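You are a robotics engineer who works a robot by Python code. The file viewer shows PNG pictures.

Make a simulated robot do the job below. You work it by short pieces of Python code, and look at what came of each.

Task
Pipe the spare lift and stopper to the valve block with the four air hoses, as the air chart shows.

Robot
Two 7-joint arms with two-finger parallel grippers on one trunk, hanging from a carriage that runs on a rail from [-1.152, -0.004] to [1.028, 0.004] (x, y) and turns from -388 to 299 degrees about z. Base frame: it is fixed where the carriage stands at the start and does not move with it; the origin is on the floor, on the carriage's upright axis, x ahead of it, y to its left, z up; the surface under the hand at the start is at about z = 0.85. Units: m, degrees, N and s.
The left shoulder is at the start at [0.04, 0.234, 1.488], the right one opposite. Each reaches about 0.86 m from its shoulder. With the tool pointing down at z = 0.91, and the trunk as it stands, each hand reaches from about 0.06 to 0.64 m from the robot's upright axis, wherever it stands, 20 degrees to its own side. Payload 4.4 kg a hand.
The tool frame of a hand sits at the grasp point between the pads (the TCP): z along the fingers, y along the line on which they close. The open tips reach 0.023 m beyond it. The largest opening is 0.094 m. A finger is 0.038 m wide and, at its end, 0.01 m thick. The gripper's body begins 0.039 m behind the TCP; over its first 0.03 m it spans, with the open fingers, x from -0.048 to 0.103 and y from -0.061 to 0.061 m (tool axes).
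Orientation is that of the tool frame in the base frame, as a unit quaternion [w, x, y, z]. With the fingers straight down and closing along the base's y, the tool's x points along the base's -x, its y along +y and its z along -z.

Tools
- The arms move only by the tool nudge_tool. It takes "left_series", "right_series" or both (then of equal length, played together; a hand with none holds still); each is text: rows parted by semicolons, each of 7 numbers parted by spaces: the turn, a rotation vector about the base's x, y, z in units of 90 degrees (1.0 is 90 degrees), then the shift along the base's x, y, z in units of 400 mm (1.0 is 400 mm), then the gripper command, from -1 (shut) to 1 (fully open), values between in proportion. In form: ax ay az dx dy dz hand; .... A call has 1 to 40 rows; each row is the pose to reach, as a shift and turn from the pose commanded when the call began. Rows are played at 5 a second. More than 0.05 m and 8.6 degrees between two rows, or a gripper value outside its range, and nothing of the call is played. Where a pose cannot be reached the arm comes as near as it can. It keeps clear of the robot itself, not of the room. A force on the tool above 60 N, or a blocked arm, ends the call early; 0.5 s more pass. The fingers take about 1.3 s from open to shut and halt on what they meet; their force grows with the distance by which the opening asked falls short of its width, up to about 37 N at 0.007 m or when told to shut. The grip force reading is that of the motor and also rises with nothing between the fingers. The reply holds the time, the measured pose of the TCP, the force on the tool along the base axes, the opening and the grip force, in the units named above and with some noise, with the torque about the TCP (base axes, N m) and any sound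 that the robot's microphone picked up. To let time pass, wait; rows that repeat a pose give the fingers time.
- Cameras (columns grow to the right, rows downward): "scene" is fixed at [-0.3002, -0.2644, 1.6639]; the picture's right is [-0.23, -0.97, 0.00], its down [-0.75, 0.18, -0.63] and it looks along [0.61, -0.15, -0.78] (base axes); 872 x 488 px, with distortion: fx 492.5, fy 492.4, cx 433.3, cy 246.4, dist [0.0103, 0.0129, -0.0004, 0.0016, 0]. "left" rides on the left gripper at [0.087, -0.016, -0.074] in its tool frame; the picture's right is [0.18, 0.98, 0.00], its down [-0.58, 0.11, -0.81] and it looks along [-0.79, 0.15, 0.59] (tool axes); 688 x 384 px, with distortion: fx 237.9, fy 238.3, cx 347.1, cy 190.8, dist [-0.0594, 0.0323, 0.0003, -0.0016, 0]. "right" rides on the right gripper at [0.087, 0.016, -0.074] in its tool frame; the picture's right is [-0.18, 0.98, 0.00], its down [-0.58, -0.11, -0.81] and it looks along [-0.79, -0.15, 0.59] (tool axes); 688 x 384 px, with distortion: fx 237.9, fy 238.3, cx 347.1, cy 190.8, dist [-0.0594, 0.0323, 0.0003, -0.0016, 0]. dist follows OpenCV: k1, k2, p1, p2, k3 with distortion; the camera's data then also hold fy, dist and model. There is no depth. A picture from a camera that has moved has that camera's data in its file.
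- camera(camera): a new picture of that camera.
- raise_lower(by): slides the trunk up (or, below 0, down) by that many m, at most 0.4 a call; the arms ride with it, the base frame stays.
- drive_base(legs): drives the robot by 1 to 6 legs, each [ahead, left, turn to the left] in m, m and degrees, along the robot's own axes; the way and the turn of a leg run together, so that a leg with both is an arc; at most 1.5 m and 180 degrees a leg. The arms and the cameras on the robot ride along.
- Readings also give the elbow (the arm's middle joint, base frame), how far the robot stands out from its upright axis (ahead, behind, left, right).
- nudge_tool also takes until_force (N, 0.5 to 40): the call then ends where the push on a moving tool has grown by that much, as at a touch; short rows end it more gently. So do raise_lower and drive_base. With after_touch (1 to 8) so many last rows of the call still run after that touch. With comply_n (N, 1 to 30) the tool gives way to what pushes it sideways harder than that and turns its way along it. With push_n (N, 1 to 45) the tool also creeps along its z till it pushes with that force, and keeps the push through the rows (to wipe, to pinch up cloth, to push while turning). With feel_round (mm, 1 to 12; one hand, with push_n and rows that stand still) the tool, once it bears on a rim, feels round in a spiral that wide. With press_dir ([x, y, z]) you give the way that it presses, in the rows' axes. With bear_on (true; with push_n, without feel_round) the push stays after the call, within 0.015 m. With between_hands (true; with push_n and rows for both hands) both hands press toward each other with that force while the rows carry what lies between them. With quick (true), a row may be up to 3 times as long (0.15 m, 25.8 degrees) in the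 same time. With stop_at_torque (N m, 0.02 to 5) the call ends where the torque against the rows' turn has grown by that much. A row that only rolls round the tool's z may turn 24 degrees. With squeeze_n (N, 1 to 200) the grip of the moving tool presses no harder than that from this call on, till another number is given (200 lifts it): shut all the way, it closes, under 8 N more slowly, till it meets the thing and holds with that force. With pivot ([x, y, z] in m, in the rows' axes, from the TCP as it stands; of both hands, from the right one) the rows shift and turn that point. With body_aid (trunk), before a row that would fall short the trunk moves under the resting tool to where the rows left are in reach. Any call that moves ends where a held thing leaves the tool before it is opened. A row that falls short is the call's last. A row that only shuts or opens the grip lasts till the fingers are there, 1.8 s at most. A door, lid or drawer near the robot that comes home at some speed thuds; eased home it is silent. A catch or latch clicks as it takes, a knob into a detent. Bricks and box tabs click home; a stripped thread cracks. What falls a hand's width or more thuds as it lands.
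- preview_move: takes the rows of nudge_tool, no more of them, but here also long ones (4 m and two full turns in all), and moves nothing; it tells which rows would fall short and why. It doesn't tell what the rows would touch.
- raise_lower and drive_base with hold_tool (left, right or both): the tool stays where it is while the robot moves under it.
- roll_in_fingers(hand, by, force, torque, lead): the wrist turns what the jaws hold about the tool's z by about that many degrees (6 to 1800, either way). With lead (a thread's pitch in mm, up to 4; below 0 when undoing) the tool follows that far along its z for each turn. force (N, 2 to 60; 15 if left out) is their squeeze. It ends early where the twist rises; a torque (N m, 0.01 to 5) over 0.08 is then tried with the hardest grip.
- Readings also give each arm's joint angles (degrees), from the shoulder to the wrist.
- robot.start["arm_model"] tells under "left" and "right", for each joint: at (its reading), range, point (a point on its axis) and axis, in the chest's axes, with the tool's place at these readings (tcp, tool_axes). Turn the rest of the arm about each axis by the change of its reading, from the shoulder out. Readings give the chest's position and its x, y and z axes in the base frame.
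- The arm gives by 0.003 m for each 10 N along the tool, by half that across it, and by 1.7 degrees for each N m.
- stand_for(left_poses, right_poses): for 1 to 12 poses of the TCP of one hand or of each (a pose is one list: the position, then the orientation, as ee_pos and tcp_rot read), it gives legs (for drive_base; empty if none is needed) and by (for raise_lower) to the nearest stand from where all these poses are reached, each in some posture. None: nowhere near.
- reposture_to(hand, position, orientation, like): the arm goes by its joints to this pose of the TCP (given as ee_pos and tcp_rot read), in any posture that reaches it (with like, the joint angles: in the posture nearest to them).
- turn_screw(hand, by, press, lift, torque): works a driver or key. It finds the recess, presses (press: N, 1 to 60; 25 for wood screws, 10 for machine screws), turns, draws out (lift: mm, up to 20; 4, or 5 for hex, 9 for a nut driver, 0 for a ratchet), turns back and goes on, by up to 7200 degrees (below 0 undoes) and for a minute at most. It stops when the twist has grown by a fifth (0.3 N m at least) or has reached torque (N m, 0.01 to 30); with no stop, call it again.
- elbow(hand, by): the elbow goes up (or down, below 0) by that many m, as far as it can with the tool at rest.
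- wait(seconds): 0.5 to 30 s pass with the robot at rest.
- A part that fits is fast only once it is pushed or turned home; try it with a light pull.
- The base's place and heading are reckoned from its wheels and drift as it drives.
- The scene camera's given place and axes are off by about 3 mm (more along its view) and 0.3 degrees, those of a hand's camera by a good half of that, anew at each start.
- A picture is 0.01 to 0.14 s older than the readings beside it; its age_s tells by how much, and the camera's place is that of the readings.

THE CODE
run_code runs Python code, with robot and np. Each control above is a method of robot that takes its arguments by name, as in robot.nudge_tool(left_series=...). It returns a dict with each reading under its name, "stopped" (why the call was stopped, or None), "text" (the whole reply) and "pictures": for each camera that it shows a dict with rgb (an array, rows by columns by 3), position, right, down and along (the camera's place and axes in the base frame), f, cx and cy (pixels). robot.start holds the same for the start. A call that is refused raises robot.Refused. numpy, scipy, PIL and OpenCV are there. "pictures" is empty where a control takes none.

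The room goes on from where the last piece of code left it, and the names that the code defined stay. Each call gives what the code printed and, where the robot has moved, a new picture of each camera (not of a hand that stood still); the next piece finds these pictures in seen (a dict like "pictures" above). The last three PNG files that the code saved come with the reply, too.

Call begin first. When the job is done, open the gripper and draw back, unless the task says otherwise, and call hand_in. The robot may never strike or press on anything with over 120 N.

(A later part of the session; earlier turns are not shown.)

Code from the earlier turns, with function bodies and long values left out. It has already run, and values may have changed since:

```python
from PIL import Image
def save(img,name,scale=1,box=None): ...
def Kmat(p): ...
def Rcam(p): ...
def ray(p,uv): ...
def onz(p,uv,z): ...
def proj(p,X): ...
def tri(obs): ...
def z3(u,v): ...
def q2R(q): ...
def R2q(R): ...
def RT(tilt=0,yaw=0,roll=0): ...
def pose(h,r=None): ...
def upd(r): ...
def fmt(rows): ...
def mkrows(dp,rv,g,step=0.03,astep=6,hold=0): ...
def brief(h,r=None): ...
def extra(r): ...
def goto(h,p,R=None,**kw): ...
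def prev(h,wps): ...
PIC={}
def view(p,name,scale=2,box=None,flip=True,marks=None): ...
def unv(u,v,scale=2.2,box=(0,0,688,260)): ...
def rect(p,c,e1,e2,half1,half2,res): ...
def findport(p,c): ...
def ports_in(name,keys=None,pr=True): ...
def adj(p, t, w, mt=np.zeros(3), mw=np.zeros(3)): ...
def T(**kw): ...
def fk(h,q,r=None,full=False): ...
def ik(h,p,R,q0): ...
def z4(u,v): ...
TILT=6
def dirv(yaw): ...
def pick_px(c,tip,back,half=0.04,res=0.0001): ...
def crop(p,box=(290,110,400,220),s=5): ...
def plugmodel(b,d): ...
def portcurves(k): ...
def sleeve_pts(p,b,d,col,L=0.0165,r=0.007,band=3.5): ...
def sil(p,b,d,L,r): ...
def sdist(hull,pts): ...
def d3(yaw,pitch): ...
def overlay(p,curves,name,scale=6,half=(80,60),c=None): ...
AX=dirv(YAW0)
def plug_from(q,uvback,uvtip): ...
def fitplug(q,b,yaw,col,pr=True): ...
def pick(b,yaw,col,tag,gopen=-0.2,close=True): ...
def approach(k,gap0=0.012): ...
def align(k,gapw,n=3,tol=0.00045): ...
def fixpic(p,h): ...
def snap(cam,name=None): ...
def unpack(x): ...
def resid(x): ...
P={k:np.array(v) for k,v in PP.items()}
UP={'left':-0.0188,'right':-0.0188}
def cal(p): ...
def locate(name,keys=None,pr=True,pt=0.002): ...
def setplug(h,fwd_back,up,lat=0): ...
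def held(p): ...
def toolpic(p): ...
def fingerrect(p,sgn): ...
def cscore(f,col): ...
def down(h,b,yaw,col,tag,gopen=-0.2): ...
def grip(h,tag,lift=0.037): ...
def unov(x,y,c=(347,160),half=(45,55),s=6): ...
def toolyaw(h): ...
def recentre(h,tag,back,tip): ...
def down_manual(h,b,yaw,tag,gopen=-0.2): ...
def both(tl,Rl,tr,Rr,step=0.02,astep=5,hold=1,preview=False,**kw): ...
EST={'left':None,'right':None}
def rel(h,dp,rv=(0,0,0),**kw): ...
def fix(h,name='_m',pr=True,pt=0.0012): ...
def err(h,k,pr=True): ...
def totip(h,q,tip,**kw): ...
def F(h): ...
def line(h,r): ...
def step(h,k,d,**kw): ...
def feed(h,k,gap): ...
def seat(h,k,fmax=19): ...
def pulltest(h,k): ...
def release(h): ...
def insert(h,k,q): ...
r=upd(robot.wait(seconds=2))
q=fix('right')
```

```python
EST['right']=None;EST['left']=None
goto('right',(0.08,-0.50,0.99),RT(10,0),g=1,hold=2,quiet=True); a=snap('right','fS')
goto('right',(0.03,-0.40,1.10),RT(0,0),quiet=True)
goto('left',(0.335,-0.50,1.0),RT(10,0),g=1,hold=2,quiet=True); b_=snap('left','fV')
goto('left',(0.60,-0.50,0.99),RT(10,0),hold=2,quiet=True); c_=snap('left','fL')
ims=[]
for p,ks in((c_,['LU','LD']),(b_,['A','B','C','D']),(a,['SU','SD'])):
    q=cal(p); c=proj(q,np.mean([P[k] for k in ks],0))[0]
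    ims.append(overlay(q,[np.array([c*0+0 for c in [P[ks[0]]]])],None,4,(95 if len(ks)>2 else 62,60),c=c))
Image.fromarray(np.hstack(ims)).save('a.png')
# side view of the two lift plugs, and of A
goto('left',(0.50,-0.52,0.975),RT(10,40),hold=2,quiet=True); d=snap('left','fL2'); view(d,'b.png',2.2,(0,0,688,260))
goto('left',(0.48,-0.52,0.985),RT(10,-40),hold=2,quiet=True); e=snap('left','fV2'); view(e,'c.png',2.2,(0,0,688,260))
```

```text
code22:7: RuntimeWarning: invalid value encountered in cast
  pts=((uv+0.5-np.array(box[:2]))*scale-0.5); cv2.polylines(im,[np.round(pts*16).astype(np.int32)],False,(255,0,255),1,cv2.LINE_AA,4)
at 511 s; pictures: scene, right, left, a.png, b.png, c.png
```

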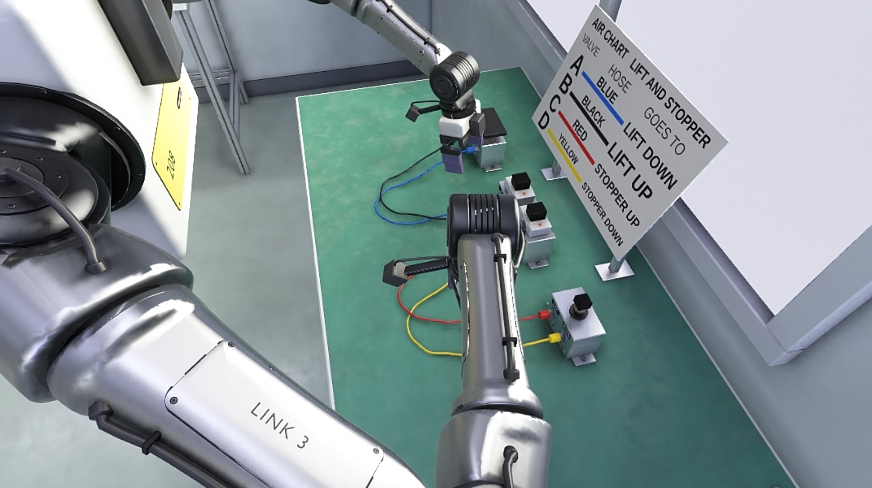

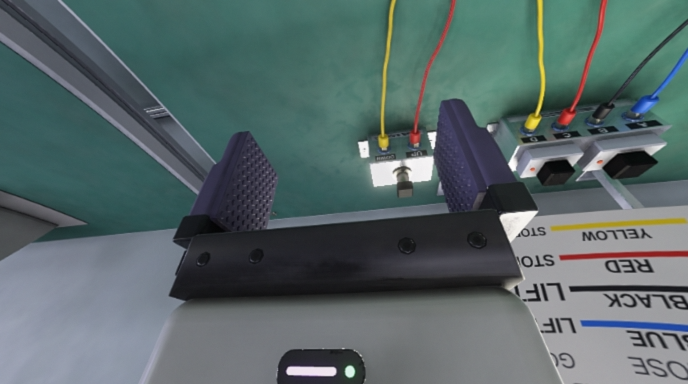

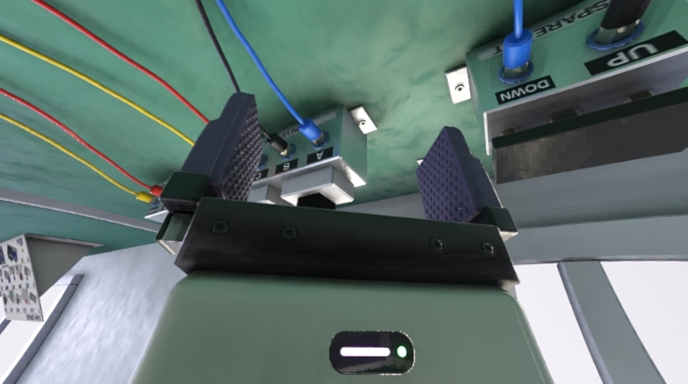

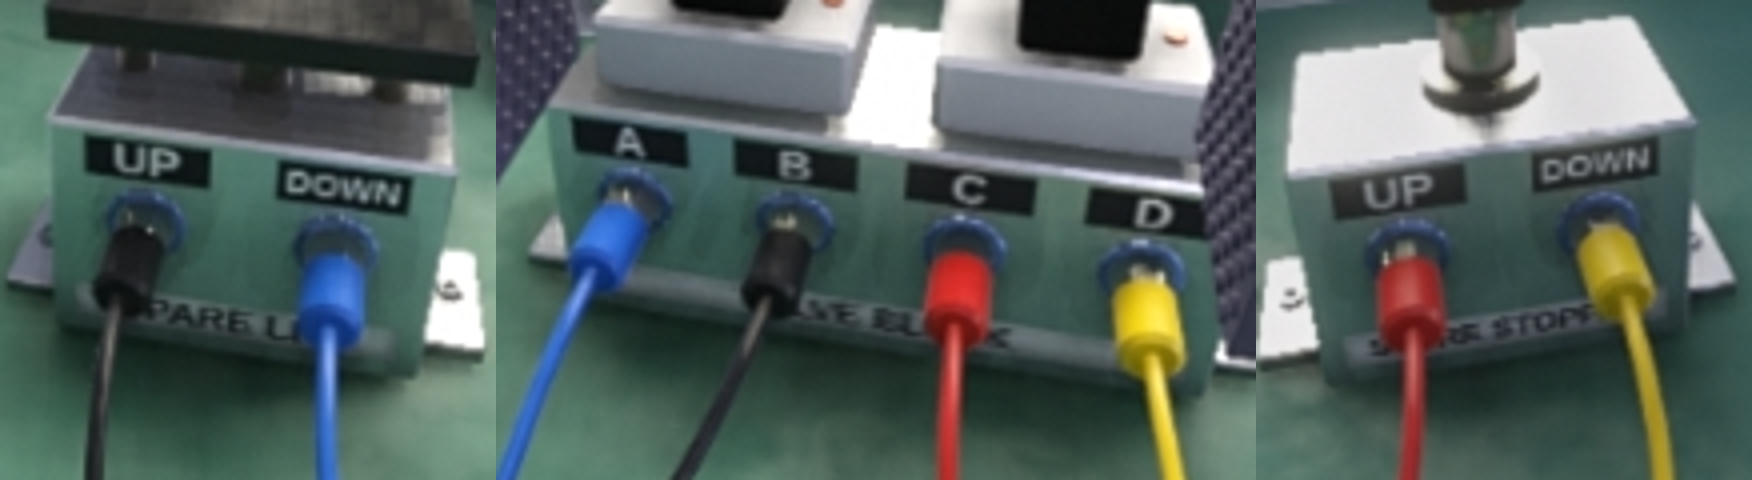

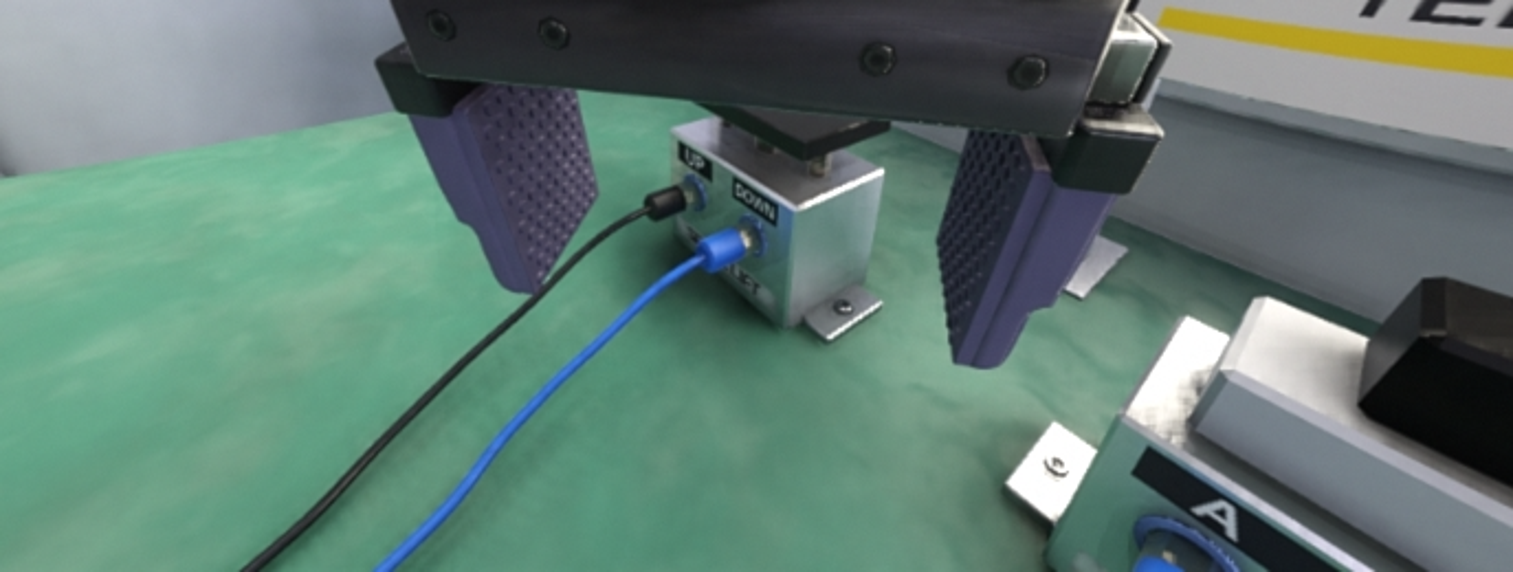

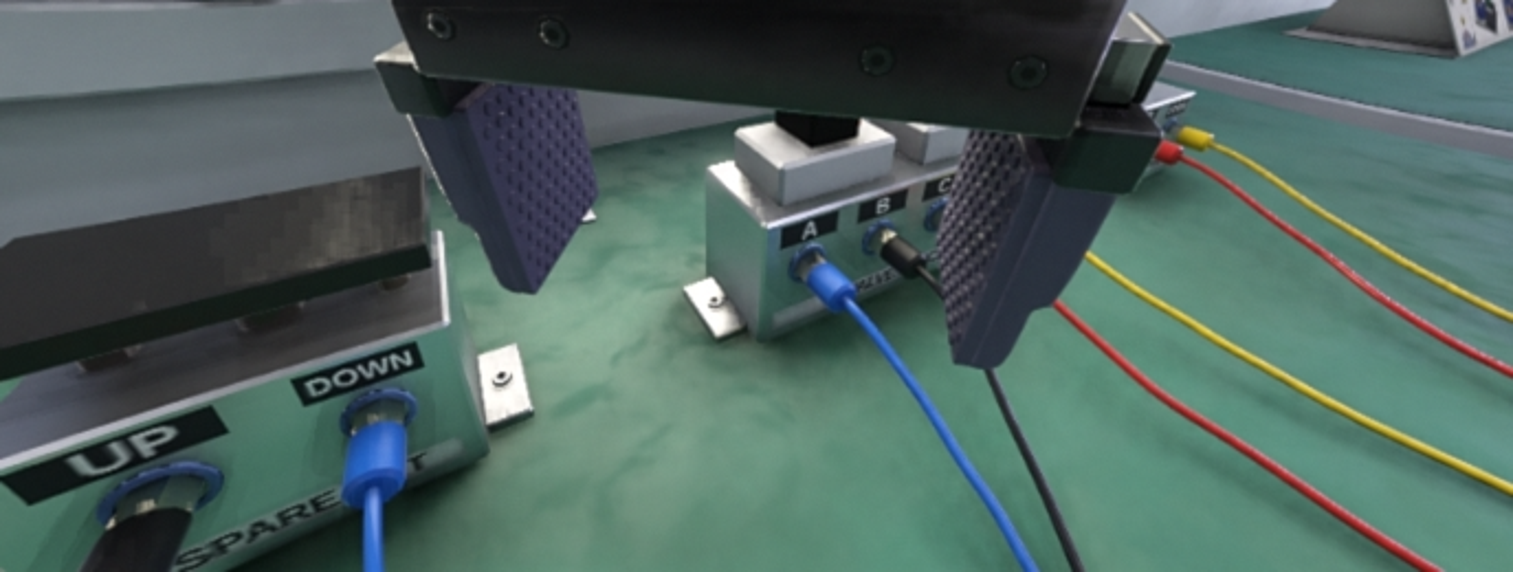

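```python
ims=[]
for n,ks in(('fL2',['LU','LD']),('fV2',['LD','A']),('fV',['B','C','D']),('fS',['SU','SD'])):
    q=cal(PIC[n])
    for k in ks: ims.append(overlay(q,plugmodel(P[k]-AX*0.026,AX)[:2]+portcurves(k)[1:],None,6,(28,30)))
ims.append(np.zeros_like(ims[0]))
Image.fromarray(np.vstack([np.hstack(ims[:5]),np.hstack(ims[5:])])).save('a.png')
goto('left',(0.48,-0.46,1.06),RT(5,-15),quiet=True)
both((0.50,-0.34,1.15),RT(0,0),(-0.08,-0.32,1.15),RT(0,0),step=0.03)
r=upd(robot.drive_base(legs=[[0,0.55,0]])); print(r['text'])
```

```text
every row is in reach
left t 514.4 p [ 0.4986 -0.3383  1.1502] tilt/roll/yaw [-0.   0.5  0. ] F [-0.6, 0.0, 0.0] T [0.02, -0.01, 0.0] w 0.0939 gf 0.0 stop None
right t 514.4 p [-0.0799 -0.3179  1.1507] tilt/roll/yaw [-0.5  0.3  0.1] F [0.0, 0.4, -0.4] T [-0.01, 0.0, -0.01] w 0.0936 gf 0.0 stop None
time_s: 517.6
left_ee_pos: [1.0504, -0.3384, 1.1506]
left_tcp_rot: [-0.004, 0.708, 0.706, -0.003]
left_wrist_force: [-0.2, -0.5, 0.3]
left_ft_torque: [0.0, 0.0, -0.02]
left_gripper_width: 0.0939
left_gripper_force: 0.1
left_joint angles: [72.8, 69.6, -89.7, 136.6, 74.5, -83.1, 67.3]
left_elbow: [1.3407, -0.1858, 1.3574]
right_ee_pos: [0.4709, -0.3165, 1.149]
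right_tcp_rot: [-0.005, 0.707, 0.707, 0.001]
right_wrist_force: [-1.0, 0.9, 0.5]
right_ft_torque: [0.02, 0.04, 0.01]
right_gripper_width: 0.0936
right_gripper_force: 0.1
right_joint angles: [65.0, 72.5, -82.7, 140.6, 72.6, -85.6, 68.8]
right_elbow: [0.1814, -0.1718, 1.348]
trunk travel left (down, up): [-0.542, 0.228]
robot x, y, heading: [0.7631, 0.0038, -89.6]
stands out: [0.392, 0.094, 0.64, 0.65]
chest position: [0.7627, 0.0023, 1.405]
chest axes: [[0.0073, -1.0, 0.0], [1.0, 0.0073, -0.0006], [0.0006, 0.0, 1.0]]
at 518 s; pictures: scene, right, left, a.png
```

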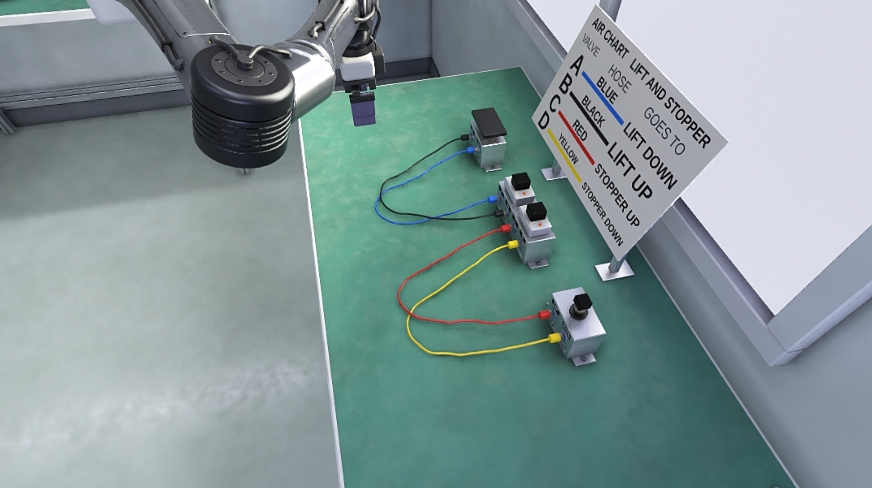

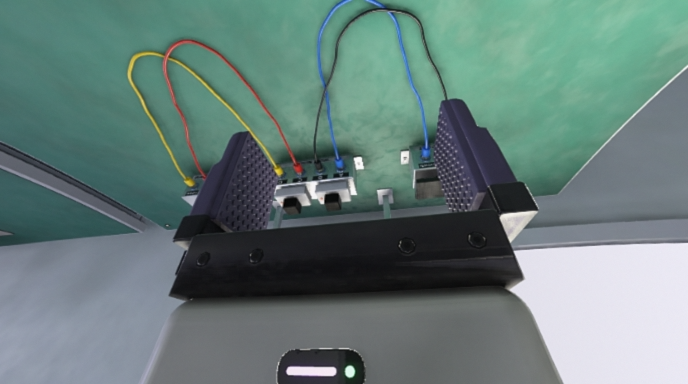

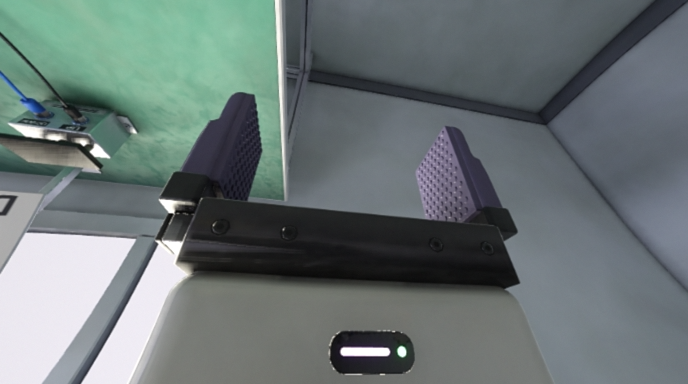

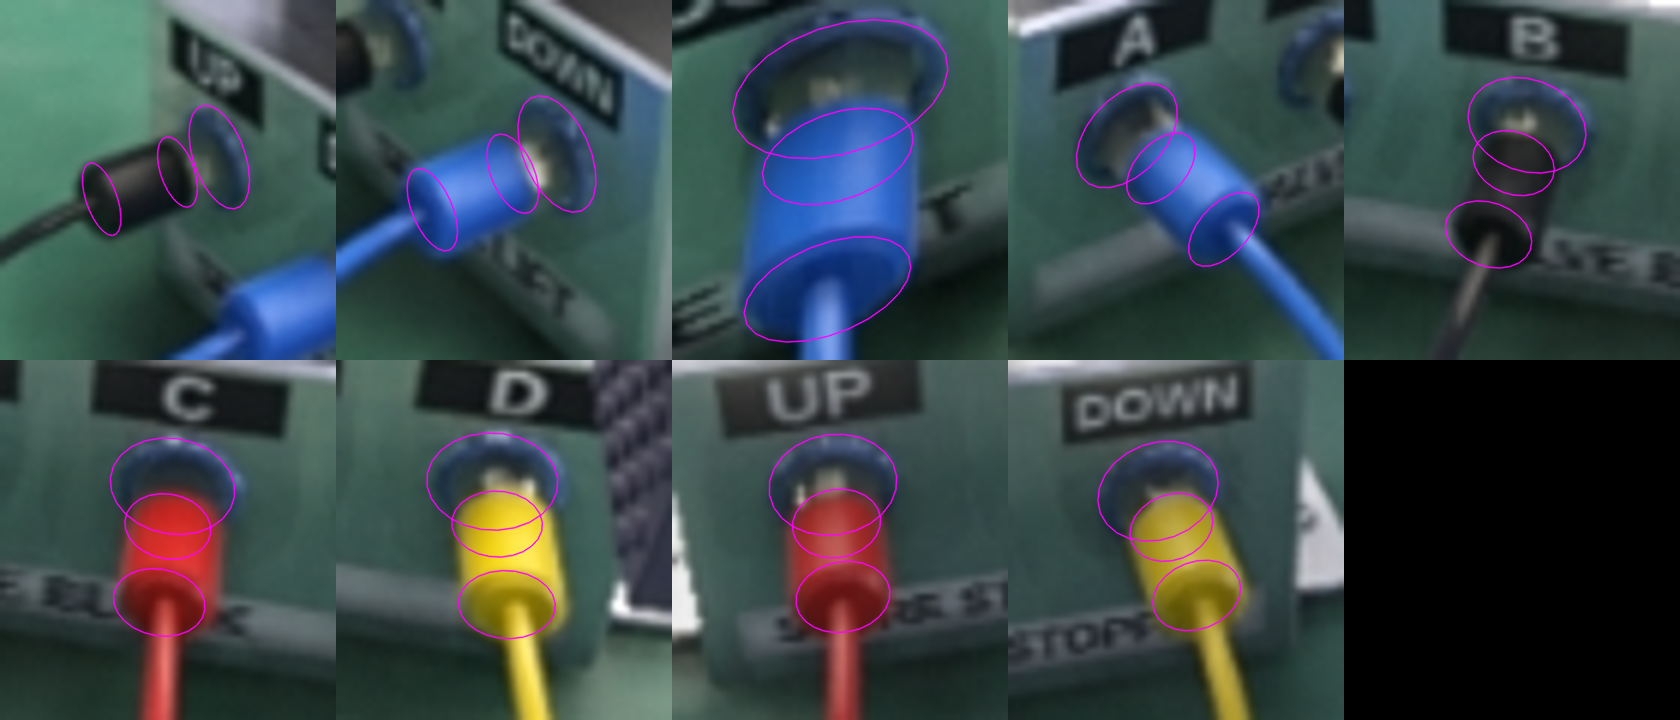

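Request:
hand_in()

```text
Handed in.
```

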